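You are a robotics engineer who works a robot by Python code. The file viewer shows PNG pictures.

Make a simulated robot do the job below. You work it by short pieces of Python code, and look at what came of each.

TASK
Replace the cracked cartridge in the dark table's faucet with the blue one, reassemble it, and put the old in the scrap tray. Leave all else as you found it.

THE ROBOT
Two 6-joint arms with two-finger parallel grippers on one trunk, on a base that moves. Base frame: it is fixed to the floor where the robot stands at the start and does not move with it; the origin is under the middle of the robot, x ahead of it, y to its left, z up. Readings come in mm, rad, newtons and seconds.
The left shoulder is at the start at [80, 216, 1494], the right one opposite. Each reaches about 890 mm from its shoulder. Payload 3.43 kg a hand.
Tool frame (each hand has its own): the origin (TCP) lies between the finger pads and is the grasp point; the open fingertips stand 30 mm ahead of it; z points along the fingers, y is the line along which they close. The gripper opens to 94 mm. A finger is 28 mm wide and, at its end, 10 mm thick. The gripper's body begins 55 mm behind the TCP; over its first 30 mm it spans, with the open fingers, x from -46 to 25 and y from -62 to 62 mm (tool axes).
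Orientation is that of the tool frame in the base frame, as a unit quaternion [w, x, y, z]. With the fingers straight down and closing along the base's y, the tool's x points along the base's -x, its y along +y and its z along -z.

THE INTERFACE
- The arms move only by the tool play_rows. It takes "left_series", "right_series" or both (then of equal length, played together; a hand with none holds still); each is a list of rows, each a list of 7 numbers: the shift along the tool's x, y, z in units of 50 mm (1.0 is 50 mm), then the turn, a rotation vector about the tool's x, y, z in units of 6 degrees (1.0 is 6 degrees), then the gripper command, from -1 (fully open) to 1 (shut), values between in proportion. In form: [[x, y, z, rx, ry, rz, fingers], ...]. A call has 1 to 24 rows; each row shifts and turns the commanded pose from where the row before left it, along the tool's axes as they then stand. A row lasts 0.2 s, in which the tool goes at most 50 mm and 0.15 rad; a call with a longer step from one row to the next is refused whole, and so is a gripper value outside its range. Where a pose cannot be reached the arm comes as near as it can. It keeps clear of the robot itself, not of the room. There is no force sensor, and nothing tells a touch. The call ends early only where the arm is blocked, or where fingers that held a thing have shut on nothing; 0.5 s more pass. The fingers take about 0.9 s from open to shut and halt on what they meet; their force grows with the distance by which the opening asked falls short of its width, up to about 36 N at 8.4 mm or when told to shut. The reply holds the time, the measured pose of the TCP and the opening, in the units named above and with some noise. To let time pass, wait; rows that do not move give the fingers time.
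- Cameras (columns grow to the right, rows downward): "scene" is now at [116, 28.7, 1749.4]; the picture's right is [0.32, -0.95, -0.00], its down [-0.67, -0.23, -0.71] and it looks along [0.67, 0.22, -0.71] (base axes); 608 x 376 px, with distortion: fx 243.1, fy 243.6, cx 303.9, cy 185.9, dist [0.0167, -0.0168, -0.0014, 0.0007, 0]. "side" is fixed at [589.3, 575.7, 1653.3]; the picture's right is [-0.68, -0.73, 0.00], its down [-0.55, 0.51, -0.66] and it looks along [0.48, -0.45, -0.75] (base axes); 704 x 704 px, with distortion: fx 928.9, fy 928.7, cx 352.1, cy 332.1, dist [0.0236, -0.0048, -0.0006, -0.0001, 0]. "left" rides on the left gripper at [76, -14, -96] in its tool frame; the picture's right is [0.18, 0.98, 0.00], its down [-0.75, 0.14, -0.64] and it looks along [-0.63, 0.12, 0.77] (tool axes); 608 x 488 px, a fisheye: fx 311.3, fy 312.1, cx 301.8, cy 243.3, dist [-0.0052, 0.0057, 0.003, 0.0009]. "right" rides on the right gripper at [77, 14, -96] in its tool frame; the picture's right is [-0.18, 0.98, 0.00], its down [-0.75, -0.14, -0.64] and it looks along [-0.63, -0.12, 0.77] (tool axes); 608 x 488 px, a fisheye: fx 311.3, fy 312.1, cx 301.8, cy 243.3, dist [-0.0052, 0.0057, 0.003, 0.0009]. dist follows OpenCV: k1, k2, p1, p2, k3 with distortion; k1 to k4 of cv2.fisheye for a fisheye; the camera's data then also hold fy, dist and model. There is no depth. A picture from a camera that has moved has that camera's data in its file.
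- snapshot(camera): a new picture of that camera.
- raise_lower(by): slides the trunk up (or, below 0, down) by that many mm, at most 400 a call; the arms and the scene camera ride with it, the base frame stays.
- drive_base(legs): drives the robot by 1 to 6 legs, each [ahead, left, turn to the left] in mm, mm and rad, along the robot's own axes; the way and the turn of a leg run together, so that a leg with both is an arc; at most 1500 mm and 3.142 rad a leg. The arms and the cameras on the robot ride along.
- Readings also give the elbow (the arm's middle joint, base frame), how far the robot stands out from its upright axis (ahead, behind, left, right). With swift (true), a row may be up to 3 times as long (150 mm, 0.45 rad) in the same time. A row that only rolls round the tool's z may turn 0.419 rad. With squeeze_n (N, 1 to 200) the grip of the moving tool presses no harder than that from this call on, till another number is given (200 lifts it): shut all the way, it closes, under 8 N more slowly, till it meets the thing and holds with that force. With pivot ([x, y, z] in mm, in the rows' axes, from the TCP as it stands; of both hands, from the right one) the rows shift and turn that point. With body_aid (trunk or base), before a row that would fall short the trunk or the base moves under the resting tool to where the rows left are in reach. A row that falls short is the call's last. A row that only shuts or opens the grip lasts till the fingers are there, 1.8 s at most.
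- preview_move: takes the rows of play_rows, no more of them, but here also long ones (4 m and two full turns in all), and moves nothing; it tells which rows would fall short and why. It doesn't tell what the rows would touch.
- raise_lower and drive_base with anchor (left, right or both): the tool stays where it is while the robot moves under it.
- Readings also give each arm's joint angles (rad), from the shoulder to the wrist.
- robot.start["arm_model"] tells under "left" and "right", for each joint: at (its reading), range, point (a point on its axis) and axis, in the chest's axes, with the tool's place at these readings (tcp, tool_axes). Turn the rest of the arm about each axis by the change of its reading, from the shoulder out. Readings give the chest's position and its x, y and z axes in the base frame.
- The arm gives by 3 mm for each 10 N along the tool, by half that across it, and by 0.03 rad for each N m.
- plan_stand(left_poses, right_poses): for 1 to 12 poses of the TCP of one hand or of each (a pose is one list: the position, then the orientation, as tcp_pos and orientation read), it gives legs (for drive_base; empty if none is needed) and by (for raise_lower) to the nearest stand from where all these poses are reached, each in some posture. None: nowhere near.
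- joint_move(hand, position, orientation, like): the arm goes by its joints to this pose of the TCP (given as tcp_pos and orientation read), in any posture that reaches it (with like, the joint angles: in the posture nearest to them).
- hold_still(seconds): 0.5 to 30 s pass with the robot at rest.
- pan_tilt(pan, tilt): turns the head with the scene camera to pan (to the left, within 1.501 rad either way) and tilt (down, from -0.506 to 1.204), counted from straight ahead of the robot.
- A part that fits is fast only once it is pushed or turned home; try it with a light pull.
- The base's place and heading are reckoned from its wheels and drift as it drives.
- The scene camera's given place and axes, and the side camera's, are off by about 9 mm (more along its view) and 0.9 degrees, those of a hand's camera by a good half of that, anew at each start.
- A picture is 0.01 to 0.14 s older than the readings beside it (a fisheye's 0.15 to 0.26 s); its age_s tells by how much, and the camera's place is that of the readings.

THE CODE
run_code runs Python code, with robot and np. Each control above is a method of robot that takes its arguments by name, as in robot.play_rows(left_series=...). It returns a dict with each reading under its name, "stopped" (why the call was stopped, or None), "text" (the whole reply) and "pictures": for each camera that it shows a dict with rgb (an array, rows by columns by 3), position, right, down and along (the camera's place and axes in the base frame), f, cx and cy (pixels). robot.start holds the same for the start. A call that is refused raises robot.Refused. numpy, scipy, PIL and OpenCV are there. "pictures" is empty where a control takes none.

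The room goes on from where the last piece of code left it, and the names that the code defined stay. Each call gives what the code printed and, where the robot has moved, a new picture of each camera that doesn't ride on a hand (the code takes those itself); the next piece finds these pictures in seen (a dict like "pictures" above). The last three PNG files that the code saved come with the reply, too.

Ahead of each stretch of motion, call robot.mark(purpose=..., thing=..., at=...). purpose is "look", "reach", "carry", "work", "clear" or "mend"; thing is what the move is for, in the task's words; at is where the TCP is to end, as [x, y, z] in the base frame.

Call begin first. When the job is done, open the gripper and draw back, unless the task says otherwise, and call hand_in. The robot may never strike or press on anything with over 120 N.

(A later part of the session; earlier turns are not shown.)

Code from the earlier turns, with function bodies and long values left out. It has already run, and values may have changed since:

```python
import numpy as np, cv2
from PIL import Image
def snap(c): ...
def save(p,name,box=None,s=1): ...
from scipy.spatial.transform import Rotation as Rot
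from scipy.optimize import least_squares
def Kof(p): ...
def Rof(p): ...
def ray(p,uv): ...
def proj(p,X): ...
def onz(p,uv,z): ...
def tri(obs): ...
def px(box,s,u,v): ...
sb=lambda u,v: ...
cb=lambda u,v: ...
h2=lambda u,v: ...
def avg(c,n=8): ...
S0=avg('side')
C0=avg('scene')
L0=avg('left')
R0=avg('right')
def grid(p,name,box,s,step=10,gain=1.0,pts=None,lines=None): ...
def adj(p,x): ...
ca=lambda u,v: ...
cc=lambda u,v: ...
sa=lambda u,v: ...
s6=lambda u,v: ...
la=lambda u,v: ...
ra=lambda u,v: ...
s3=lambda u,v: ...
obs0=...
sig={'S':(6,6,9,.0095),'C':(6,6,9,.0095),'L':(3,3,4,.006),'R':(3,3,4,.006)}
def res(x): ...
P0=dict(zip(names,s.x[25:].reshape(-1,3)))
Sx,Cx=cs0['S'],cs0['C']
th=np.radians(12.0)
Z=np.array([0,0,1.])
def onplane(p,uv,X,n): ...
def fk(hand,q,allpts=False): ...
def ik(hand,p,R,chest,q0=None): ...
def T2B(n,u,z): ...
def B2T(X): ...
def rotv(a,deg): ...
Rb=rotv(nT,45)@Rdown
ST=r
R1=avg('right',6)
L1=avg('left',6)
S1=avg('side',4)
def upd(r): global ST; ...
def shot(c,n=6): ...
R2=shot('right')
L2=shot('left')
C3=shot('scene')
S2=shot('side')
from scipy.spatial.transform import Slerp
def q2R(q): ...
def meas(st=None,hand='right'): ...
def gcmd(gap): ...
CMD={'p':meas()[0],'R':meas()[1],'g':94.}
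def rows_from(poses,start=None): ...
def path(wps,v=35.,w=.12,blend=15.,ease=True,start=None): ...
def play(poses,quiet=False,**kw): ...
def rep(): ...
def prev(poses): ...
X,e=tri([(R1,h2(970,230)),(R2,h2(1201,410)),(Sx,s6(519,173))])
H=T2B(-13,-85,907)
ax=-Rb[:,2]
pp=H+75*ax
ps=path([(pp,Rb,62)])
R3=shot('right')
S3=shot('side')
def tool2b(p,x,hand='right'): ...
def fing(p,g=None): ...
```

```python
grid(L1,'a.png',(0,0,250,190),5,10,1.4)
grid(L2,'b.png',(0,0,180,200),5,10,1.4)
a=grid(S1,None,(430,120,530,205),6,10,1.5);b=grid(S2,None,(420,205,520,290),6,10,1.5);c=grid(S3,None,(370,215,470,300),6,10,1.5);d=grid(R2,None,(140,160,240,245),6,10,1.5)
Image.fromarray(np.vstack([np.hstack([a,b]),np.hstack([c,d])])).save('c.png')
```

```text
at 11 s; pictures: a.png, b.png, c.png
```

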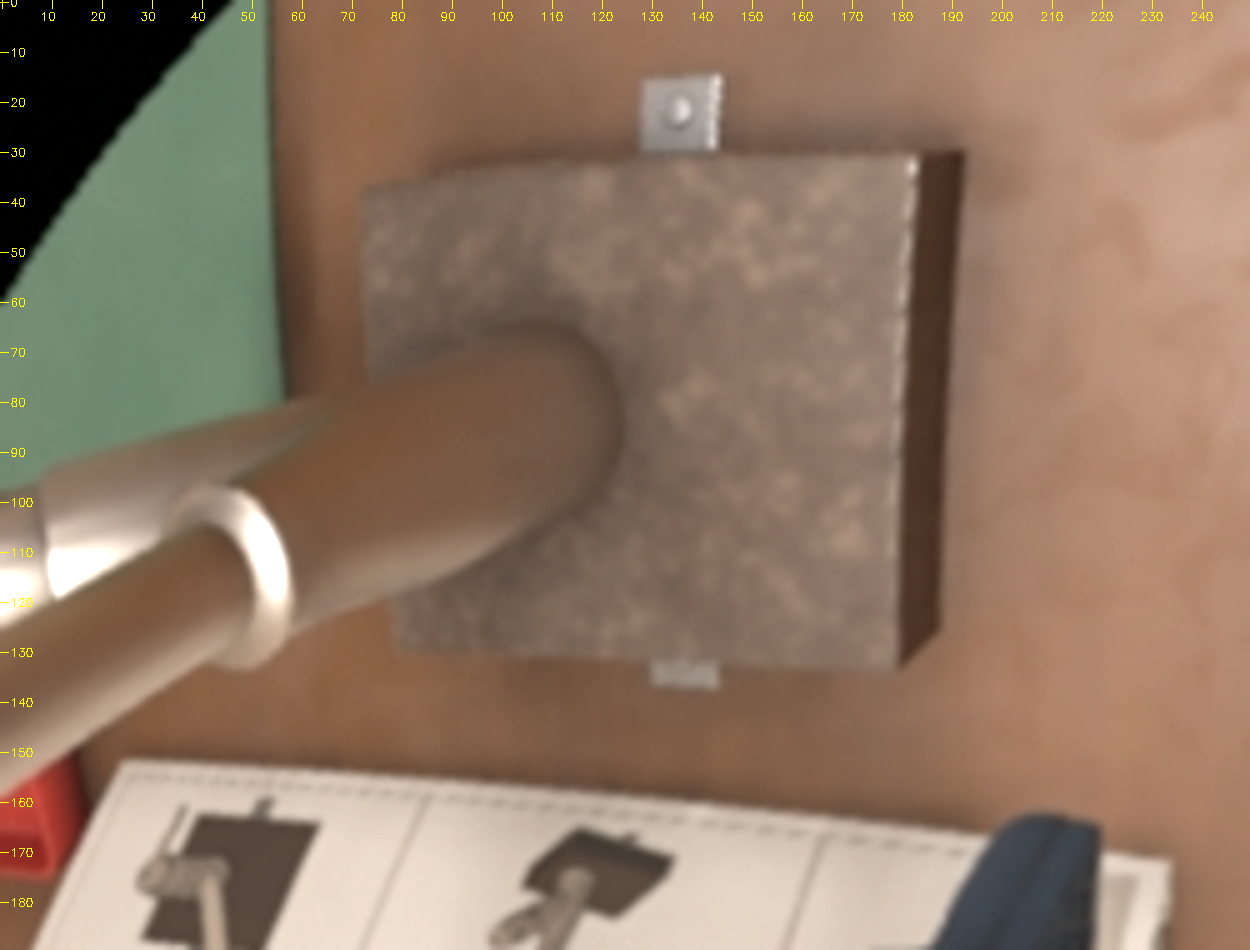

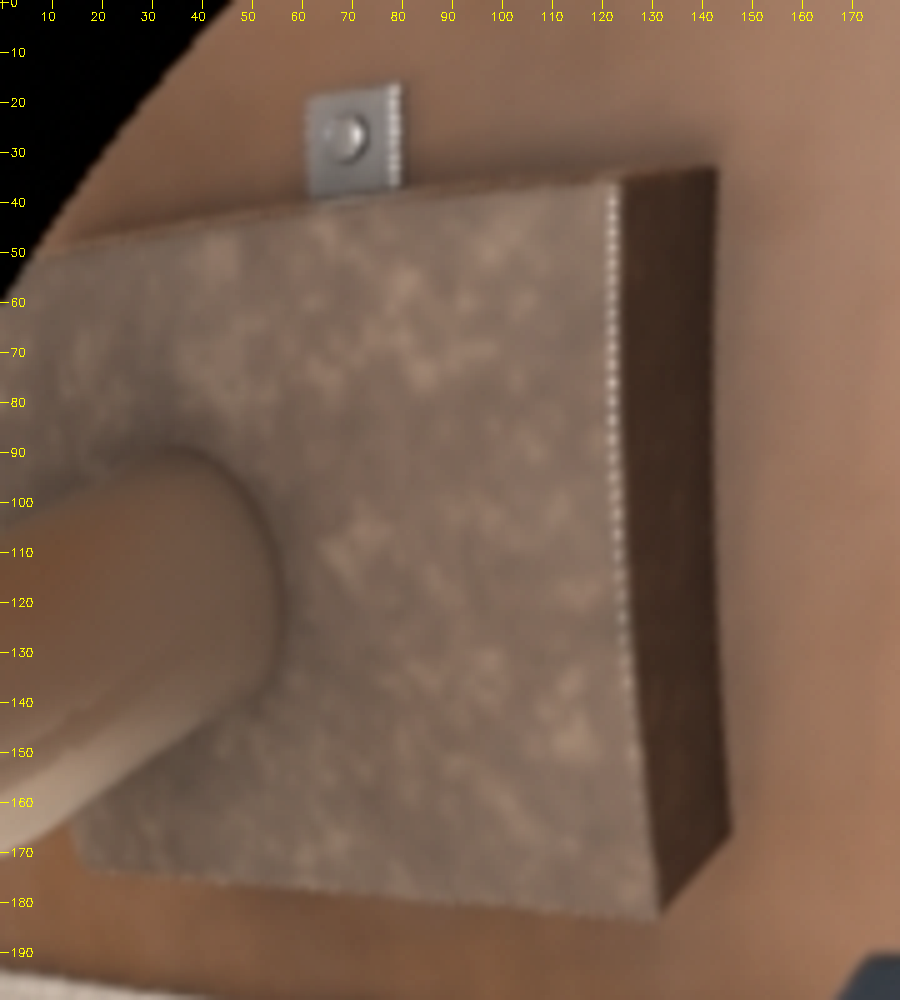

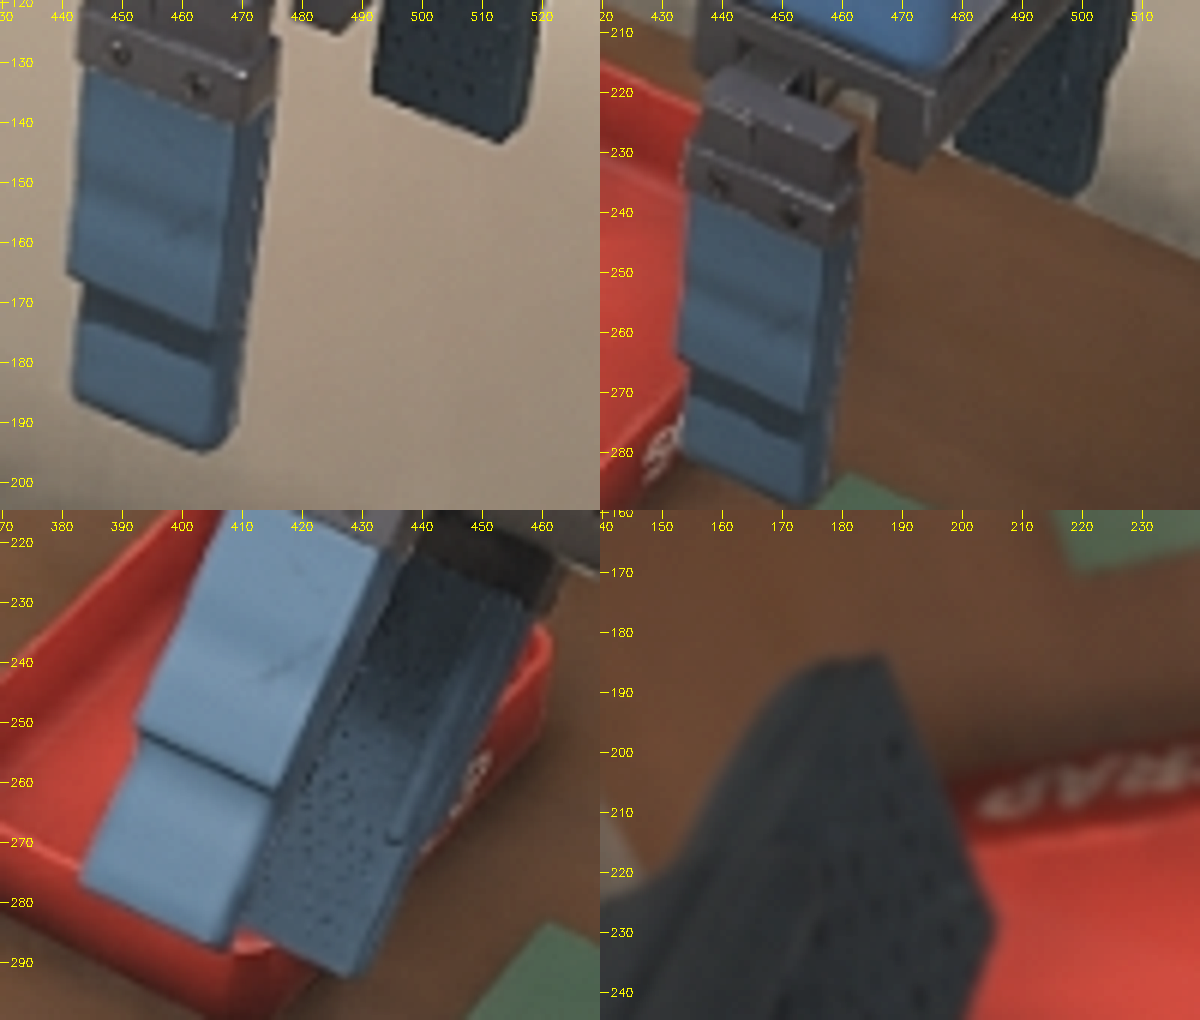

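```python
def blob(p,uv,col,rad=7):
    a=p['rgb'].astype(float);u,v=int(round(uv[0])),int(round(uv[1]))
    u0,v0=max(u-rad,0),max(v-rad,0);w=a[v0:v+rad+1,u0:u+rad+1]
    m=(w[...,0]-w[...,1]) if col=='r' else (w[...,2]-w[...,0])
    m=m-np.median(m);m=np.clip(m-.35*m.max(),0,None);yy,xx=np.mgrid[:m.shape[0],:m.shape[1]]
    return (u0+(m*xx).sum()/m.sum(),v0+(m*yy).sum()/m.sum())
r3=lambda u,v:px((150,5),5,u,v);r1=lambda u,v:px((380,0),6,u,v);r2=lambda u,v:px((390,5),5,u,v);l5=lambda u,v:px((0,0),5,u,v);c3=lambda u,v:px((190,110),6,u,v)
IM={'S':S0,'C':C0,'L':L0,'R':R0,'R1':R1,'R2':R2,'R3':R3,'L1':L1,'L2':L2,'C3':C3}
for k in 'LR': IM[k]['st']=robot.start
OB={k:dict(v) for k,v in obs0.items()}
def add(k,**kw): OB.setdefault(k,{}).update(kw)
add('red',R1=blob(R1,r1(631,692),'r'),R2=blob(R2,r2(1053,1000),'r'),R3=blob(R3,r3(795,758),'r'),S=s6(519,173))
add('blue',R1=blob(R1,r1(565,679),'b'),R2=blob(R2,r2(970,968),'b'),R3=blob(R3,r3(707,772),'b'),S=s6(542,175))
add('screw',R1=r1(673,105),R2=r2(866,96),R3=r3(528,104),L1=l5(677,109),L2=l5(345,138),C3=c3(421,746))
add('blkFRb',R1=r1(338,150),R2=r2(521,121),R3=r3(199,258),C3=c3(551,695),S=sa(997,343))
add('blkFRt',R1=r1(407,156),R2=r2(634,142),R3=r3(283,232),L1=l5(361,187),C3=c3(550,671))
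add('blkBRb',R1=r1(367,731),R2=r2(487,786),R3=r3(391,846))
add('blkBRt',R1=r1(430,783),R2=r2(579,882),R3=r3(479,884),L1=l5(394,650))
add('blkFLt',R1=r1(1047,197),R3=r3(903,90),L1=l5(921,155),L2=l5(621,181),C3=c3(269,740))
add('blkFLb',L1=l5(966,150),L2=l5(718,167),C3=c3(281,761))
add('blkBLt',L1=l5(899,669),L2=l5(658,920),C3=c3(246,537))
add('blkBLb',L1=l5(940,630),L2=l5(732,832),S=sa(72,584))
add('matBL',R1=r1(104,598),R2=r2(227,645),R3=h2(333,347),C3=c3(620,539))
add('matBR',R1=h2(489,252),R2=px((140,160),6,474,65))
add('matFL',C3=c3(698,837))
add('cardBL',R1=r1(1084,912),R3=r3(1068,696),L1=l5(1172,859),C3=c3(139,510))
add('cardBR',R1=h2(653,348),R2=h2(666,463),L1=l5(121,759))
add('tableBL',L1=h2(1035,616),L2=h2(1077,702))
# tool marks: (image used for pose, camera, kind, sx, sy, uv)
t1=lambda u,v:px((430,120),6,u,v);t2=lambda u,v:px((420,205),6,u-600,v);t3=lambda u,v:px((370,215),6,u,v-510);t4=lambda u,v:px((300,130),4,u,v)
TM=[('R2','R2','tip',1,1,r2(38,711)),('R2','R2','tip',1,-1,(187.2,183.2)),('R2','R2','tip',-1,-1,(206,229)),
('R3','R3','tip',1,1,r3(1068,731)),('R3','R3','tip',1,-1,r3(332,860)),('R3','R3','tip',-1,-1,r3(420,1090)),
('R1','S','tip',-1,-1,t1(372,94)),('R1','S','tip',1,-1,t1(502,144)),('R2','S','tip',-1,-1,t2(954,150)),('R2','S','tip',1,-1,t2(1074,200)),('R3','S','tip',1,-1,t3(350,980)),
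('R1','S','scr',-1,1,t1(120,52)),('R1','S','scr',1,1,t1(199,88)),('R2','S','scr',-1,1,t2(720,181)),('R2','S','scr',1,1,t2(793,215)),('R3','S','scr',-1,1,t4(465,315)),('R3','S','scr',1,1,t4(516,335))]
# nominal mount
def mount(ps,hand):
    t=[];r=[]
    for p in ps:
        a,R=meas(p['st'],hand);t.append(R.T@(p['position']-a));r.append(R.T@Rof(p))
    return np.mean(t,0),Rot.from_matrix(r).mean().as_matrix()
MT,MR=mount([R0,R1,R2,R3],'right');print(MT,MR.T)
def toolpose_cam(p):
    R=Rof(p)@MR.T;return p['position']-R@MT,R
def BA(verbose=True,x0=None):
    ims=list(IM);hs=[k for k in ims if k[0] in'LR'];names=[k for k in OB if len(OB[k])>1]
    def unpack(x):
        d={'cal':dict(zip('SCLR',x[:24].reshape(4,6))),'drift':x[24:27],'zt':x[27],'tf':x[28:34],'yaw':x[34]}
        d['pn']=dict(zip(hs,x[35:35+6*len(hs)].reshape(-1,6)));d['P']=dict(zip(names,x[35+6*len(hs):].reshape(-1,3)))
        Rd=rotv(Z,np.degrees(d['drift'][2]));c0=np.array([471,19,0.]);cs={};tp={}
        for k in ims:
            p=dict(IM[k])
            if k in hs:
                n=d['pn'][k];a=toolpose_cam(p)[0];Rn=Rot.from_rotvec(n[3:]).as_matrix()
                p['position']=a+n[:3]+Rn@(p['position']-a);p['right'],p['down'],p['along']=(Rn@Rof(p)).T
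                tp[k]=toolpose_cam(p)
            if len(k)==1:
                p['position']=c0+Rd@(p['position']-c0)+np.r_[d['drift'][:2],0];p['right'],p['down'],p['along']=(Rd@Rof(p)).T
            cs[k]=adj(p,d['cal'][k[0]])
        d['cs']=cs;d['tp']=tp;return d
    def tmres(d,m):
        k,c,kind,sx,sy,uv=m;g=IM[k]['st']['right_finger_gap'];f=d['tf'][:3] if kind=='tip' else d['tf'][3:]
        a,R=d['tp'][k];return proj(d['cs'][c],a+R@[sx*f[0],sy*(g/2+f[1]),f[2]])-uv
    def res(x):
        d=unpack(x);r=[];P=d['P'];zt=d['zt']
        for c in'SCLR': r+=list(d['cal'][c][:3]/sig[c][:3])+list(d['cal'][c][3:]/sig[c][3])
        r+=list(d['drift']/[10,10,.015])
        for k in hs: r+=list(d['pn'][k]/([.6]*3+[.002]*3))
        r+=list((d['tf']-[14,0,30,7,15,-45])/[1,4,1.5,5,20,20])
        for m in TM: r+=list(tmres(d,m)/.8)
        for c in ims:
            ks=[k for k in names if c in OB[k]]
            if not ks: continue
            e=proj(d['cs'][c],np.array([P[k] for k in ks]))-np.array([OB[k][c] for k in ks])
            r+=list((e/np.array([1.2 if k[:4] in('tabl','card','leve') else .25 if k in('red','blue') else .5 for k in ks])[:,None]).ravel())
        n=np.array([np.cos(d['yaw']),np.sin(d['yaw']),0]);u=np.cross(Z,n)
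        for k in names:
            if k.startswith('table') or (k.startswith('blk') and k[-1]=='b'): r.append((P[k][2]-zt)/.3)
            if k.startswith('mat'): r.append((P[k][2]-zt-2)/.5)
        r+=[(P['blkFLt'][2]-P[k][2])/.2 for k in('blkFRt','blkBLt','blkBRt')]
        for c in('FL','FR','BL','BR'): r+=list((P['blk'+c+'t']-P['blk'+c+'b'])[:2]/.3)
        for pre,suf,sg in(('blk','t',.2),('mat','',.4),('table','',2)):
            g=lambda c:P[pre+c+suf]
            r+=[(g('FL')-g('FR'))@n/sg,(g('BL')-g('BR'))@n/sg,(g('FL')-g('BL'))@u/sg,(g('FR')-g('BR'))@u/sg]
        return np.array(r)
    X0=np.array([P0[k] if k in P0 else tri([(IM[c],uv) for c,uv in OB[k].items()])[0] for k in names])
    x=np.r_[np.zeros(27),730,14,0,30,7,15,-45,th,np.zeros(6*len(hs)),X0.ravel()]
    s=least_squares(res,x,x_scale='jac',loss='soft_l1',f_scale=2,max_nfev=25);d=unpack(s.x)
    sd=np.sqrt(np.diag(np.linalg.inv(s.jac.T@s.jac)));d['sd']=dict(zip(names,sd[35+6*len(hs):].reshape(-1,3)))
    if verbose:
        print('cost',s.cost,len(s.fun)-len(x));print(d['cal'],sd[18:24]);print('drift',d['drift'],'zt',d['zt'],sd[27],'tf',d['tf'],'yaw',np.degrees(d['yaw']),np.degrees(sd[34]))
        for k in hs:print(k,d['pn'][k])
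        for k in names: print(k,B2T(d['P'][k]),d['sd'][k].round(1),{c:np.round(proj(d['cs'][c],d['P'][k])-uv,1).tolist() for c,uv in OB[k].items()})
        for m in TM:print(m[:5],tmres(d,m))
    return d
import time;t=time.time();D=BA();print(time.time()-t)
```

```text
[ 76.862  13.805 -95.854] [[-0.184  0.983 -0.001]
 [-0.754 -0.142 -0.641]
 [-0.63  -0.117  0.767]]
cost 146.65879152699083 211
{'S': array([ 5.616,  5.696, -4.544, -0.004,  0.006,  0.013]), 'C': array([-2.55 , -2.911, 11.418,  0.009, -0.014, -0.006]), 'L': array([-2.446, -0.366, -6.678,  0.004, -0.001, -0.005]), 'R': array([ 5.356,  1.084,  7.81 , -0.009, -0.008, -0.006])} [0.529 0.833 1.202 0.003 0.003 0.002]
drift [-3.465  1.307 -0.   ] zt 729.866299293484 1.981846857479476 tf [ 13.704   1.737  32.34    7.571  15.836 -46.959] yaw 12.166902062357824 0.15060419263323482
L [-0.021  0.176  0.272  0.    -0.001  0.001]
R [-0.416 -0.197 -0.346 -0.     0.004 -0.001]
R1 [-0.686 -0.52  -0.336 -0.004  0.    -0.   ]
R2 [ 2.294 -1.145 -1.329 -0.004 -0.001 -0.006]
R3 [ 1.505 -0.941 -1.876 -0.001 -0.006  0.001]
L1 [-0.246 -0.723  0.597 -0.002  0.001 -0.001]
L2 [ 0.13   0.392 -0.598  0.001  0.001  0.001]
matFR [-187.308 -333.479  731.793] [1.2 1.4 2. ] {'S': [-0.2, -0.5], 'C': [0.3, 0.5], 'L': [-0.2, 0.2], 'R': [-0.7, -0.6]}
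matFL [-187.978 -120.978  732.067] [1.1 1.1 2. ] {'S': [-0.1, 0.3], 'C': [-0.3, 0.0], 'L': [0.3, 0.1], 'C3': [0.3, -0.1]}
matBR [  23.395 -333.153  732.421] [1.4 1.3 2. ] {'S': [0.4, -0.1], 'C': [-0.1, 0.4], 'L': [0.2, -0.2], 'R1': [-0.7, -0.0], 'R2': [0.9, -1.4]}
matBL [  22.024 -120.27   737.88 ] [1.3 1.1 2.5] {'C': [-0.3, -0.9], 'R1': [0.2, 0.6], 'R2': [0.3, 0.8], 'R3': [0.7, -0.2], 'C3': [-0.0, -0.5]}
stem [-147.659 -293.913  794.067] [1.6 2.1 2.7] {'S': [-0.2, 0.1], 'C': [0.2, 0.0], 'L': [-0.4, -0.0]}
levertip [-84.107 -78.777 896.049] [4.3 5.1 8. ] {'S': [-0.1, -0.2], 'C': [-0.1, 0.7]}
tableFR [-248.656 -443.04   729.834] [1.9 2.3 2. ] {'S': [-0.2, -1.3], 'L': [-0.6, -0.3], 'R': [0.8, -1.0]}
tableBR [ 375.24  -441.368  729.867] [3.5 2.5 2. ] {'S': [0.8, 0.4], 'C': [-0.8, -0.1], 'L': [0.3, -0.0]}
tableFL [-252.089  925.371  729.839] [3.7 5.8 2. ] {'C': [-0.3, -0.4], 'L': [0.6, -0.3]}
tableBL [370.014 927.791 729.854] [4.1 6.  2. ] {'C': [-0.1, -0.5], 'L': [0.2, 0.1], 'L1': [-0.2, 1.4], 'L2': [-1.5, -0.9]}
blkFLt [-78.08  115.97  766.891] [1.3 1.4 1.9] {'S': [-0.2, 0.1], 'C': [-0.0, -0.5], 'R': [0.4, 0.3], 'R1': [0.2, 0.6], 'R3': [-0.0, -0.6], 'L1': [-0.8, -0.8], 'L2': [-0.5, 0.1], 'C3': [-0.1, -0.2]}
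blkFLb [-77.845 115.935 729.948] [1.3 1.4 2. ] {'S': [0.2, -0.3], 'C': [-0.3, 0.2], 'R': [-0.2, -0.4], 'L': [0.8, -0.4], 'L1': [0.0, -0.5], 'L2': [0.0, 0.1], 'C3': [0.3, 0.1]}
blkFRt [-77.716 -53.7   767.039] [1.1 1.  1.9] {'S': [-0.3, 0.2], 'C': [-0.3, -0.3], 'R1': [-0.0, 0.2], 'R2': [-1.0, 0.1], 'R3': [-0.4, 0.6], 'L1': [0.0, -0.3], 'C3': [-0.4, 0.3]}
blkBLt [ 62.635 116.352 766.879] [1.4 1.4 1.9] {'S': [0.2, -0.2], 'C': [-0.1, 0.1], 'L1': [-0.5, 1.1], 'L2': [0.4, -0.6], 'C3': [0.2, 0.5]}
screw [-90.497  30.703 733.714] [1.2 1.2 2. ] {'S': [0.2, 0.3], 'C': [0.1, -0.3], 'L': [-0.4, 0.8], 'R1': [0.3, 0.1], 'R2': [-0.3, -0.1], 'R3': [0.1, 0.2], 'L1': [-0.2, -0.2], 'L2': [0.4, 0.0], 'C3': [0.2, -0.1]}
cardTR [ 278.198 -242.878  994.163] [9.7 7.1 8.2] {'S': [-0.1, 0.1], 'C': [0.6, -0.0]}
cardBL [127.962 192.14  733.076] [2.1 2.  2.7] {'S': [0.8, 0.5], 'C': [-0.3, -0.2], 'R': [-0.2, 0.1], 'R1': [0.0, 0.8], 'R3': [-0.1, -0.1], 'L1': [0.3, 0.6], 'C3': [0.2, -0.2]}
cardBR [ 120.696 -233.975  735.552] [2.2 1.4 3. ] {'S': [0.2, -0.1], 'C': [-0.4, -0.4], 'R1': [-0.5, 0.2], 'R2': [0.2, -0.4], 'L1': [0.1, 0.5]}
red [ -8.833 -83.006 909.142] [0.9 0.8 1.4] {'R1': [0.0, -0.3], 'R2': [0.1, 0.2], 'R3': [-0.1, 0.1], 'S': [-0.0, 0.0]}
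blue [ -8.957 -90.495 902.149] [0.9 0.8 1.4] {'R1': [-0.1, -0.4], 'R2': [0.1, 0.1], 'R3': [-0.1, -0.0], 'S': [-0.2, -0.2]}
blkFRb [-77.788 -53.759 730.164] [1.1 1.  2. ] {'R1': [0.2, 0.0], 'R2': [-1.1, 0.1], 'R3': [-0.0, 0.1], 'C3': [0.3, 0.5], 'S': [-0.6, 1.5]}
blkBRb [ 62.864 -53.479 729.658] [1.3 1.1 2. ] {'R1': [0.2, 0.1], 'R2': [0.6, 0.4], 'R3': [-0.1, 0.4]}
blkBRt [ 63.061 -53.337 766.984] [1.3 1.  1.9] {'R1': [-0.2, 0.5], 'R2': [-1.1, -1.4], 'R3': [0.3, 0.1], 'L1': [1.0, 0.2]}
blkBLb [ 62.665 116.31  729.849] [1.5 1.4 2. ] {'L1': [0.0, 0.2], 'L2': [0.3, 0.2], 'S': [0.6, 0.0]}
('R2', 'R2', 'tip', 1, 1) [1.288 0.036]
('R2', 'R2', 'tip', 1, -1) [-0.381 -0.252]
('R2', 'R2', 'tip', -1, -1) [ 0.633 -0.882]
('R3', 'R3', 'tip', 1, 1) [-1.886  0.462]
('R3', 'R3', 'tip', 1, -1) [ 2.465 -0.756]
('R3', 'R3', 'tip', -1, -1) [2.625 0.572]
('R1', 'S', 'tip', -1, -1) [ 0.653 -0.056]
('R1', 'S', 'tip', 1, -1) [0.998 0.238]
('R2', 'S', 'tip', -1, -1) [ 0.158 -0.722]
('R2', 'S', 'tip', 1, -1) [-0.109 -0.287]
('R3', 'S', 'tip', 1, -1) [-0.507 -0.999]
('R1', 'S', 'scr', -1, 1) [0.162 0.77 ]
('R1', 'S', 'scr', 1, 1) [0.457 0.123]
('R2', 'S', 'scr', -1, 1) [-0.325 -0.24 ]
('R2', 'S', 'scr', 1, 1) [-0.556 -0.465]
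('R3', 'S', 'scr', -1, 1) [ 0.376 -0.298]
('R3', 'S', 'scr', 1, 1) [0.329 0.288]
5.981041669845581
at 11 s; pictures: none, as the robot has not moved
```

```python
def BA(verbose=True,ps=(.6,.002),intr=1e-5,src='cam',gs=.7):
    ims=list(IM);hs=[k for k in ims if k[0] in'LR'];names=[k for k in OB if len(OB[k])>1];gk=sorted({round(IM[m[0]]['st']['right_finger_gap']) for m in TM})
    n0=35+16+len(gk)
    base={}
    for k in ims:
        p=dict(IM[k])
        if k[0]=='R' and src=='tcp':
            a,R=meas(p['st']);p['position']=a+R@MT;p['right'],p['down'],p['along']=(R@MR).T
        base[k]=p
    def unpack(x):
        d={'cal':dict(zip('SCLR',x[:24].reshape(4,6))),'drift':x[24:27],'zt':x[27],'tf':x[28:34],'yaw':x[34],'in':dict(zip('SCLR',x[35:51].reshape(4,4))),'g':dict(zip(gk,x[51:n0]))}
        d['pn']=dict(zip(hs,x[n0:n0+6*len(hs)].reshape(-1,6)));d['P']=dict(zip(names,x[n0+6*len(hs):].reshape(-1,3)))
        Rd=rotv(Z,np.degrees(d['drift'][2]));c0=np.array([471,19,0.]);cs={};tp={}
        for k in ims:
            p=dict(base[k])
            if k in hs:
                n=d['pn'][k];a=toolpose_cam(p)[0];Rn=Rot.from_rotvec(n[3:]).as_matrix()
                p['position']=a+n[:3]+Rn@(p['position']-a);p['right'],p['down'],p['along']=(Rn@Rof(p)).T
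                tp[k]=toolpose_cam(p)
            if len(k)==1:
                p['position']=c0+Rd@(p['position']-c0)+np.r_[d['drift'][:2],0];p['right'],p['down'],p['along']=(Rd@Rof(p)).T
            cs[k]=adji(adj(p,d['cal'][k[0]]),d['in'][k[0]])
        d['cs']=cs;d['tp']=tp;return d
    def tmres(d,m):
        k,c,kind,sx,sy,uv=m;g=IM[k]['st']['right_finger_gap'];g+=d['g'][round(g)];f=d['tf'][:3] if kind=='tip' else d['tf'][3:]
        a,R=d['tp'][k];return proj(d['cs'][c],a+R@[sx*f[0],sy*(g/2+f[1]),f[2]])-uv
    def res(x):
        d=unpack(x);r=[];P=d['P'];zt=d['zt']
        for c in'SCLR': r+=list(d['cal'][c][:3]/sig[c][:3])+list(d['cal'][c][3:]/sig[c][3])+list(d['in'][c]/intr/[.01,2,2,.01])
        r+=list(d['drift']/[10,10,.015])+[v/gs for v in d['g'].values()]
        for k in hs: r+=list(d['pn'][k]/([ps[0]]*3+[ps[1]]*3))
        r+=list((d['tf']-[14,0,30,7,15,-45])/[1,4,1.5,5,20,20])
        for m in TM: r+=list(tmres(d,m)/.8)
        for c in ims:
            ks=[k for k in names if c in OB[k]]
            if not ks: continue
            e=proj(d['cs'][c],np.array([P[k] for k in ks]))-np.array([OB[k][c] for k in ks])
            r+=list((e/np.array([1.2 if k[:4] in('tabl','card','leve') else .25 if k in('red','blue') else .5 for k in ks])[:,None]).ravel())
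        n=np.array([np.cos(d['yaw']),np.sin(d['yaw']),0]);u=np.cross(Z,n)
        for k in names:
            if k.startswith('table') or (k.startswith('blk') and k[-1]=='b'): r.append((P[k][2]-zt)/.3)
            if k.startswith('mat'): r.append((P[k][2]-zt-2)/.5)
        r+=[(P['blkFLt'][2]-P[k][2])/.2 for k in('blkFRt','blkBLt','blkBRt')]
        for c in('FL','FR','BL','BR'): r+=list((P['blk'+c+'t']-P['blk'+c+'b'])[:2]/.3)
        for pre,suf,sg in(('blk','t',.2),('mat','',.4),('table','',2)):
            g=lambda c:P[pre+c+suf]
            r+=[(g('FL')-g('FR'))@n/sg,(g('BL')-g('BR'))@n/sg,(g('FL')-g('BL'))@u/sg,(g('FR')-g('BR'))@u/sg]
        return np.array(r)
    X0=np.array([P0[k] if k in P0 else tri([(IM[c],uv) for c,uv in OB[k].items()])[0] for k in names])
    x=np.r_[np.zeros(27),730,14,0,30,7,15,-45,th,np.zeros(n0-35+6*len(hs)),X0.ravel()]
    s=least_squares(res,x,x_scale='jac',loss='soft_l1',f_scale=2,max_nfev=25);d=unpack(s.x)
    sd=np.sqrt(np.diag(np.linalg.inv(s.jac.T@s.jac)));d['sd']=dict(zip(names,sd[n0+6*len(hs):].reshape(-1,3)))
    print('cost',s.cost,len(s.fun)-len(x));print(d['cal'],sd[18:24]);print('in',d['in'],d['g']);print('drift',d['drift'],'zt',d['zt'],sd[27],'tf',d['tf'],'yaw',np.degrees(d['yaw']),np.degrees(sd[34]))
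    for k in hs:
        if k[0]=='R':print(k,d['pn'][k][:3],d['pn'][k][3:]*1000)
    for k in names:
        if verbose: print(k,B2T(d['P'][k]),d['sd'][k].round(1),{c:np.round(proj(d['cs'][c],d['P'][k])-uv,1).tolist() for c,uv in OB[k].items()})
        elif k in('red','blue','matBL','matBR','cardBR','stem'): print(k,B2T(d['P'][k]),d['sd'][k].round(1))
    if verbose:
        for m in TM:print(m[:5],tmres(d,m))
    return d
def adji(p,x):
    q=dict(p);q['f']=p['f']*(1+x[0]);q['fy']=p['fy']*(1+x[0]);q['cx']=p['cx']+x[1];q['cy']=p['cy']+x[2];dd=np.array(p['dist'],float);dd[0]+=x[3];q['dist']=dd;return q
for kw in[dict(),dict(src='tcp'),dict(intr=1),dict(ps=(5,.02))]:
    print('=====',kw);D=BA(False,**kw)
```

```text
===== {}
cost 80.97180091867617 211
{'S': array([ 5.487,  6.029, -3.477, -0.004,  0.006,  0.011]), 'C': array([-2.567,  0.058,  9.718,  0.012, -0.015, -0.006]), 'L': array([-1.52 , -0.387, -8.7  ,  0.004, -0.   , -0.006]), 'R': array([ 5.064,  0.931,  9.361, -0.006, -0.005, -0.005])} [0.435 0.818 1.087 0.002 0.003 0.002]
in {'S': array([-0., -0., -0.,  0.]), 'C': array([ 0.,  0.,  0., -0.]), 'L': array([-0.,  0.,  0., -0.]), 'R': array([ 0., -0., -0.,  0.])} {61: np.float64(1.0781888483255817), 94: np.float64(-1.0323262502640234)}
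drift [-3.633  2.323 -0.001] zt 732.4772951504351 1.7622570354212694 tf [ 13.547   1.898  33.197   7.573  16.762 -45.683] yaw 12.173235165548231 0.14123273521065932
R [-0.161 -0.052 -0.021] [ 0.412  0.592 -0.027]
R1 [-0.757 -0.016  0.049] [-1.16   1.052  1.27 ]
R2 [ 1.733 -0.155 -0.607] [-0.32  -0.409 -2.826]
R3 [ 1.098 -0.759 -1.381] [ 0.836 -2.702  0.088]
matBR [  22.481 -329.533  734.807] [1.2 1.1 1.8]
matBL [  21.698 -117.583  734.573] [1.1 0.8 1.8]
stem [-148.391 -290.957  796.218] [1.5 2.  2.6]
cardBR [ 118.645 -231.063  737.232] [2.1 1.2 2.8]
red [ -9.195 -81.721 909.139] [0.8 0.7 1.3]
blue [ -9.297 -89.145 902.087] [0.8 0.7 1.3]
===== {'src': 'tcp'}
cost 66.25595232826798 211
{'S': array([ 7.351,  4.604,  0.88 , -0.007,  0.011,  0.009]), 'C': array([-2.704, -2.71 , 11.917,  0.009, -0.016, -0.005]), 'L': array([ -3.993,   0.163, -14.148,   0.006,   0.001,  -0.006]), 'R': array([ 4.189,  2.706,  7.111, -0.001,  0.002, -0.003])} [0.412 0.714 0.955 0.002 0.002 0.002]
in {'S': array([ 0., -0.,  0.,  0.]), 'C': array([0., 0., 0., 0.]), 'L': array([-0.,  0.,  0., -0.]), 'R': array([-0., -0., -0.,  0.])} {61: np.float64(0.932391060303144), 94: np.float64(-0.877090372790938)}
drift [2.745 1.33  0.001] zt 741.0962901562156 1.5642754752232395 tf [ 13.65    2.225  31.79    7.499  15.629 -47.172] yaw 12.23803532886794 0.13575118455977223
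R [-0.073 -0.038 -0.067] [-0.466  0.561  0.181]
R1 [-1.672 -0.054  0.174] [-1.142  2.063  0.572]
R2 [ 0.287  0.037 -0.996] [ 1.78  -1.12  -0.973]
R3 [0.438 0.264 0.602] [-0.233 -0.71  -0.146]
matBR [  18.36  -325.246  743.268] [1.1 1.  1.6]
matBL [  17.444 -116.776  743.131] [0.9 0.8 1.6]
stem [-149.921 -287.7    804.049] [1.4 2.  2.4]
cardBR [ 113.219 -228.405  744.716] [2.  1.2 2.7]
red [-11.504 -81.696 913.85 ] [0.7 0.7 1.1]
blue [-11.633 -89.074 906.821] [0.7 0.7 1.1]
===== {'intr': 1}
cost 60.49829473997016 211
{'S': array([ 5.56 ,  5.023, -2.938, -0.006,  0.011,  0.011]), 'C': array([-1.949, -1.428,  5.013,  0.006, -0.014, -0.004]), 'L': array([ -3.191,   0.268, -10.738,   0.004,   0.001,  -0.005]), 'R': array([ 3.849,  2.113,  7.681,  0.   , -0.001, -0.002])} [0.473 0.771 1.224 0.004 0.004 0.002]
in {'S': array([ 0.002, -0.209, -0.191, -0.001]), 'C': array([ 0.006,  0.851,  0.908, -0.002]), 'L': array([-0.003,  0.064,  0.61 , -0.001]), 'R': array([ 0.   , -1.268, -0.212,  0.001])} {61: np.float64(0.9168545160680541), 94: np.float64(-0.8599845076179038)}
drift [2.046 1.358 0.001] zt 739.624187918455 1.5617105995545713 tf [ 13.65    2.277  32.918   7.522  16.136 -46.401] yaw 12.156792416638657 0.14007237400889094
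R [-0.148 -0.082 -0.05 ] [-0.588  0.715  0.421]
R1 [-0.683 -0.188 -0.163] [-2.347  1.877  1.11 ]
R2 [ 0.875  0.111 -0.178] [ 1.598 -0.895 -2.266]
R3 [0.084 0.304 0.298] [ 0.899 -0.824 -0.446]
matBR [  18.592 -324.959  741.826] [1.1 1.1 1.6]
matBL [  17.976 -116.161  741.666] [1.  0.9 1.6]
stem [-150.08  -287.354  802.583] [1.5 2.  2.4]
cardBR [ 113.493 -228.01   743.616] [2.  1.3 2.7]
red [-11.005 -81.195 912.61 ] [0.7 0.7 1.1]
blue [-11.139 -88.585 905.549] [0.7 0.7 1.1]
===== {'ps': (5, 0.02)}
cost 50.923853418046 211
{'S': array([ 4.943,  6.574, -3.282, -0.003,  0.008,  0.013]), 'C': array([-0.927, -0.248,  7.443,  0.011, -0.016, -0.004]), 'L': array([-1.441,  0.301, -6.462,  0.002, -0.   , -0.   ]), 'R': array([ 3.833,  2.031,  5.9  , -0.004,  0.003,  0.   ])} [0.795 1.335 1.883 0.005 0.005 0.003]
in {'S': array([-0., -0., -0., -0.]), 'C': array([ 0.,  0.,  0., -0.]), 'L': array([-0.,  0.,  0., -0.]), 'R': array([ 0., -0., -0., -0.])} {61: np.float64(0.8057362442107193), 94: np.float64(-0.7426841585691393)}
drift [-3.24   3.971 -0.002] zt 732.0177368039585 3.7616681693688365 tf [ 13.783   2.734  32.656   7.607  15.935 -47.503] yaw 11.979102840842064 0.31394104148088287
R [-0.408 -2.01  -0.9  ] [-8.551  5.342 -4.303]
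R1 [ 0.284 -2.757 -3.654] [-7.418 -0.561 -3.236]
R2 [ 2.798 -2.891 -5.447] [-2.852 -3.124 -6.952]
R3 [ 1.861 -1.44  -4.217] [-1.775 -5.368 -2.15 ]
matBR [  21.311 -331.004  734.25 ] [3.  2.8 3.8]
matBL [  21.362 -119.116  734.117] [2.6 2.4 3.8]
stem [-149.735 -291.187  796.401] [2.8 3.2 4. ]
cardBR [ 118.221 -233.037  735.877] [3.5 2.8 4.4]
red [ -9.084 -83.245 907.739] [2.3 2.3 3.1]
blue [ -9.205 -90.73  900.61 ] [2.3 2.3 3.1]
at 11 s; pictures: none, as the robot has not moved
```

```python
import scipy.optimize as so
def least_squares(f,x,**kw):
    if kw.get('loss')=='soft_l1' and kw.get('max_nfev')==25:
        x=np.array(x,float)
        for it in range(7):
            r=f(x);J=np.array([(f(x+1e-5*e)-r)/1e-5 for e in np.eye(len(x))]).T
            w=np.ones(len(r)) if it<3 else (1+(r/2.5)**2)**-.25
            x=x-np.linalg.lstsq(J*w[:,None],r*w,rcond=None)[0]
        r=f(x);return so.OptimizeResult(x=x,fun=r,jac=J*w[:,None],cost=.5*r@r)
    return so.least_squares(f,x,**kw)
for kw in[dict(intr=.01),dict(src='tcp',intr=.01),dict(intr=1),dict(ps=(5,.02),intr=.01)]:
    print('=====',kw);D=BA(False,**kw)
```

```text
===== {'intr': 0.01}
cost 69.61293027729238 211
{'S': array([ 6.26 ,  4.408, -0.216, -0.007,  0.011,  0.011]), 'C': array([-3.154, -1.503, 11.264,  0.01 , -0.016, -0.005]), 'L': array([ -3.145,   0.329, -13.148,   0.005,   0.   ,  -0.005]), 'R': array([ 4.115,  2.212,  7.737, -0.001,  0.002, -0.002])} [0.396 0.661 0.887 0.002 0.002 0.002]
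in {'S': array([ 0., -0., -0., -0.]), 'C': array([0., 0., 0., 0.]), 'L': array([-0.,  0.,  0., -0.]), 'R': array([ 0., -0., -0.,  0.])} {61: np.float64(0.918868796553116), 94: np.float64(-0.8711641427816876)}
drift [1.615 1.482 0.002] zt 739.6438210809972 1.404869564000625 tf [ 13.625   2.211  32.544   7.514  16.032 -46.652] yaw 12.184899291400624 0.12894517298180902
R [-0.1   -0.062 -0.055] [-0.663  0.594  0.383]
R1 [-0.741 -0.143 -0.2  ] [-2.228  1.698  1.13 ]
R2 [ 0.935  0.049 -0.168] [ 1.38  -0.842 -2.286]
R3 [0.044 0.274 0.314] [ 1.329 -0.906 -0.297]
matBR [  18.82  -325.442  741.842] [1.  0.9 1.5]
matBL [  18.095 -116.589  741.697] [0.9 0.8 1.5]
stem [-149.901 -287.695  802.75 ] [1.4 1.9 2.3]
cardBR [ 113.992 -228.52   743.373] [1.9 1.2 2.6]
red [-11.007 -81.489 912.836] [0.6 0.7 0.9]
blue [-11.132 -88.875 905.777] [0.6 0.6 1. ]
===== {'src': 'tcp', 'intr': 0.01}
cost 73.51238935204604 211
{'S': array([ 7.229,  4.509,  0.927, -0.007,  0.011,  0.01 ]), 'C': array([-3.002, -2.926, 11.991,  0.009, -0.015, -0.005]), 'L': array([ -4.064,   0.312, -13.765,   0.006,   0.001,  -0.006]), 'R': array([ 4.216,  2.613,  7.231, -0.001,  0.001, -0.003])} [0.397 0.655 0.89  0.002 0.002 0.002]
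in {'S': array([ 0., -0.,  0.,  0.]), 'C': array([0., 0., 0., 0.]), 'L': array([-0.,  0.,  0., -0.]), 'R': array([-0., -0., -0.,  0.])} {61: np.float64(0.9179002170557171), 94: np.float64(-0.8704396668346995)}
drift [2.677 1.475 0.001] zt 740.8151622803897 1.4135457108570535 tf [ 13.638   2.216  31.901   7.497  15.657 -47.065] yaw 12.2276416111389 0.1291578052076232
R [-0.06  -0.039 -0.062] [-0.455  0.489  0.136]
R1 [-1.465 -0.039  0.239] [-1.181  2.046  0.549]
R2 [ 0.531  0.05  -0.975] [ 1.772 -1.062 -0.99 ]
R3 [0.727 0.194 0.575] [-0.261 -0.866 -0.144]
matBR [  18.691 -325.403  742.995] [1.  0.9 1.5]
matBL [  17.813 -116.844  742.856] [0.9 0.8 1.5]
stem [-149.658 -287.778  803.819] [1.4 1.9 2.3]
cardBR [ 113.606 -228.541  744.467] [1.9 1.2 2.6]
red [-11.193 -81.738 913.699] [0.6 0.7 0.9]
blue [-11.324 -89.119 906.671] [0.6 0.6 1. ]
===== {'intr': 1}
cost 65.7629885604 211
{'S': array([ 5.631,  4.944, -3.007, -0.006,  0.011,  0.011]), 'C': array([-2.032, -1.447,  5.069,  0.006, -0.013, -0.004]), 'L': array([ -3.232,   0.31 , -10.611,   0.004,   0.001,  -0.005]), 'R': array([ 3.85 ,  2.159,  7.653,  0.   , -0.001, -0.002])} [0.453 0.685 1.151 0.004 0.004 0.002]
in {'S': array([ 0.002, -0.214, -0.208, -0.001]), 'C': array([ 0.006,  0.88 ,  0.908, -0.002]), 'L': array([-0.004,  0.05 ,  0.621, -0.001]), 'R': array([ 0.   , -1.289, -0.241,  0.001])} {61: np.float64(0.9064394400144803), 94: np.float64(-0.8578706608364555)}
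drift [2.04  1.403 0.001] zt 739.6339221095805 1.4483888047633695 tf [ 13.642   2.27   32.846   7.518  16.138 -46.467] yaw 12.15352458445951 0.1334572457726514
R [-0.153 -0.085 -0.048] [-0.581  0.723  0.428]
R1 [-0.688 -0.201 -0.176] [-2.323  1.874  1.119]
R2 [ 0.874  0.113 -0.188] [ 1.601 -0.86  -2.222]
R3 [0.082 0.327 0.302] [ 0.917 -0.862 -0.485]
matBR [  18.61  -324.973  741.842] [1.1 1.1 1.5]
matBL [  18.004 -116.169  741.678] [0.9 0.8 1.5]
stem [-150.071 -287.356  802.609] [1.4 2.  2.4]
cardBR [ 113.496 -228.014  743.667] [2.  1.2 2.6]
red [-10.986 -81.213 912.648] [0.6 0.7 1. ]
blue [-11.124 -88.607 905.592] [0.6 0.7 1. ]
===== {'ps': (5, 0.02), 'intr': 0.01}
cost 51.84798907670836 211
{'S': array([ 3.244,  4.883, -3.157, -0.005,  0.011,  0.011]), 'C': array([-2.895, -1.859,  7.345,  0.011, -0.016, -0.004]), 'L': array([-1.243,  1.363, -8.975,  0.001, -0.   , -0.   ]), 'R': array([ 3.859,  3.12 ,  4.09 , -0.005,  0.003, -0.   ])} [0.764 1.064 1.582 0.005 0.005 0.003]
in {'S': array([-0., -0.,  0., -0.]), 'C': array([ 0.,  0.,  0., -0.]), 'L': array([-0.,  0.,  0., -0.]), 'R': array([ 0., -0., -0.,  0.])} {61: np.float64(0.7263007815715694), 94: np.float64(-0.672481601855918)}
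drift [-0.633  4.002 -0.002] zt 737.7508951198688 3.348373633625187 tf [ 13.833   2.893  30.995   7.562  15.884 -48.868] yaw 11.97108738639063 0.30379331651795405
R [ 0.091 -0.534 -1.024] [-5.772  4.759 -1.537]
R1 [ 0.843 -0.845 -2.735] [-5.456  3.12  -3.037]
R2 [ 2.814 -1.12  -4.088] [ 1.174 -0.467 -6.33 ]
R3 [ 1.568  1.728 -1.85 ] [ 0.754 -2.4   -1.585]
matBR [  20.204 -327.441  739.901] [2.9 2.7 3.4]
matBL [  20.326 -117.152  739.85 ] [2.5 2.3 3.4]
stem [-149.583 -288.231  801.601] [2.7 3.1 3.6]
cardBR [ 116.571 -230.291  741.172] [3.3 2.7 4. ]
red [ -9.155 -81.415 911.887] [2.2 2.2 2.7]
blue [ -9.293 -88.884 904.751] [2.2 2.2 2.7]
at 11 s; pictures: none, as the robot has not moved
```

```python
D=BA(False,intr=.01,ps=(.8,.0025))
th2=np.radians(12.1);nF=np.array([np.cos(th2),np.sin(th2),0]);uF=np.cross(Z,nF)
Hd=(D['P']['red']+D['P']['blue'])/2
def axis_of(tilt,yaw=12.1):
    n=np.array([np.cos(np.radians(yaw)),np.sin(np.radians(yaw)),0]);u=np.cross(Z,n)
    R=rotv(n,tilt)@np.stack([-n,u,-Z],1);return -R[:,2],R
def circ(c,a,r,n=60):
    e1=np.cross(a,nF);e1/=np.linalg.norm(e1);e2=np.cross(a,e1);t=np.linspace(0,2*np.pi,n)
    return c+r*(np.outer(np.cos(t),e1)+np.outer(np.sin(t),e2))
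def model_lines(cam,H,a,prof):
    return [proj(cam,circ(H+s*a,a,r)) for s,r in prof]
a45,_=axis_of(45)
prof=[(-1,16),(-25,20),(-27,22),(-65,22)]
print((Hd-D['P']['blkFRt'])@nF,(Hd-D['P']['blkFRt'])@uF,Hd[2]-D['P']['blkFRt'][2],D['P']['blkBLt']-D['P']['blkFRt'],(D['P']['blkBLt']-D['P']['blkFRt'])@nF,(D['P']['blkBLt']-D['P']['blkFRt'])@uF)
def panel(items,name,ncol=2):
    h=max(a.shape[0] for a in items);w=max(a.shape[1] for a in items)
    items=[np.pad(a,((0,h-a.shape[0]),(0,w-a.shape[1]),(0,0))) for a in items]
    while len(items)%ncol: items.append(np.zeros_like(items[0]))
    Image.fromarray(np.vstack([np.hstack(items[i:i+ncol]) for i in range(0,len(items),ncol)])).save(name)
def around(cam,X,half,s,gain=1.4,lines=None,step=10,pts=None):
    u,v=np.round(proj(cam,X)).astype(int);return grid(cam,None,(u-half,v-half,u+half,v+half),s,step,gain,lines=lines,pts=pts)
cs=D['cs']
panel([around(cs[k],Hd-30*a45,h,600/2/h,lines=model_lines(cs[k],Hd,a45,prof)) for k,h in(('R1',50),('R2',75),('R3',60),('S',50),('L1',60),('C3',25))],'a.png',3)
grid(S0,'b.png',(340,305,410,425),11,10,1.3);
```

```text
cost 66.13545164925272 211
{'S': array([ 6.03 ,  4.494, -0.531, -0.006,  0.011,  0.011]), 'C': array([-3.176, -1.284, 10.706,  0.011, -0.016, -0.005]), 'L': array([ -3.139,   0.726, -13.324,   0.005,   0.001,  -0.005]), 'R': array([ 4.118,  2.269,  7.291, -0.002,  0.002, -0.002])} [0.425 0.727 1.025 0.002 0.003 0.002]
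in {'S': array([ 0., -0., -0., -0.]), 'C': array([0., 0., 0., 0.]), 'L': array([-0.,  0.,  0., -0.]), 'R': array([ 0., -0., -0.,  0.])} {61: np.float64(0.894794981250777), 94: np.float64(-0.8462994601751153)}
drift [1.198 1.621 0.001] zt 739.8225956401437 1.5601640279945934 tf [ 13.652   2.293  32.347   7.517  15.974 -46.876] yaw 12.16636737905061 0.1378779822536918
R [-0.125 -0.089 -0.098] [-0.932  0.774  0.413]
R1 [-0.753 -0.162 -0.208] [-2.486  1.833  0.911]
R2 [ 1.027 -0.026 -0.317] [ 1.578 -0.83  -2.547]
R3 [0.041 0.456 0.402] [ 1.582 -1.28  -0.185]
matBR [  18.913 -325.571  742.019] [1.1 1.  1.6]
matBL [  18.262 -116.6    741.882] [0.9 0.8 1.6]
stem [-149.91  -287.686  802.958] [1.4 2.  2.4]
cardBR [ 114.179 -228.632  743.573] [2.  1.2 2.7]
red [-10.954 -81.433 913.083] [0.7 0.7 1.1]
blue [-11.078 -88.828 906.017] [0.7 0.7 1.1]
70.02149890042823 -33.30791642476747 133.84789146914693 [ 99.64  194.565   0.112] 138.21098559784426 169.35623536013446
at 11 s; pictures: a.png, b.png
```

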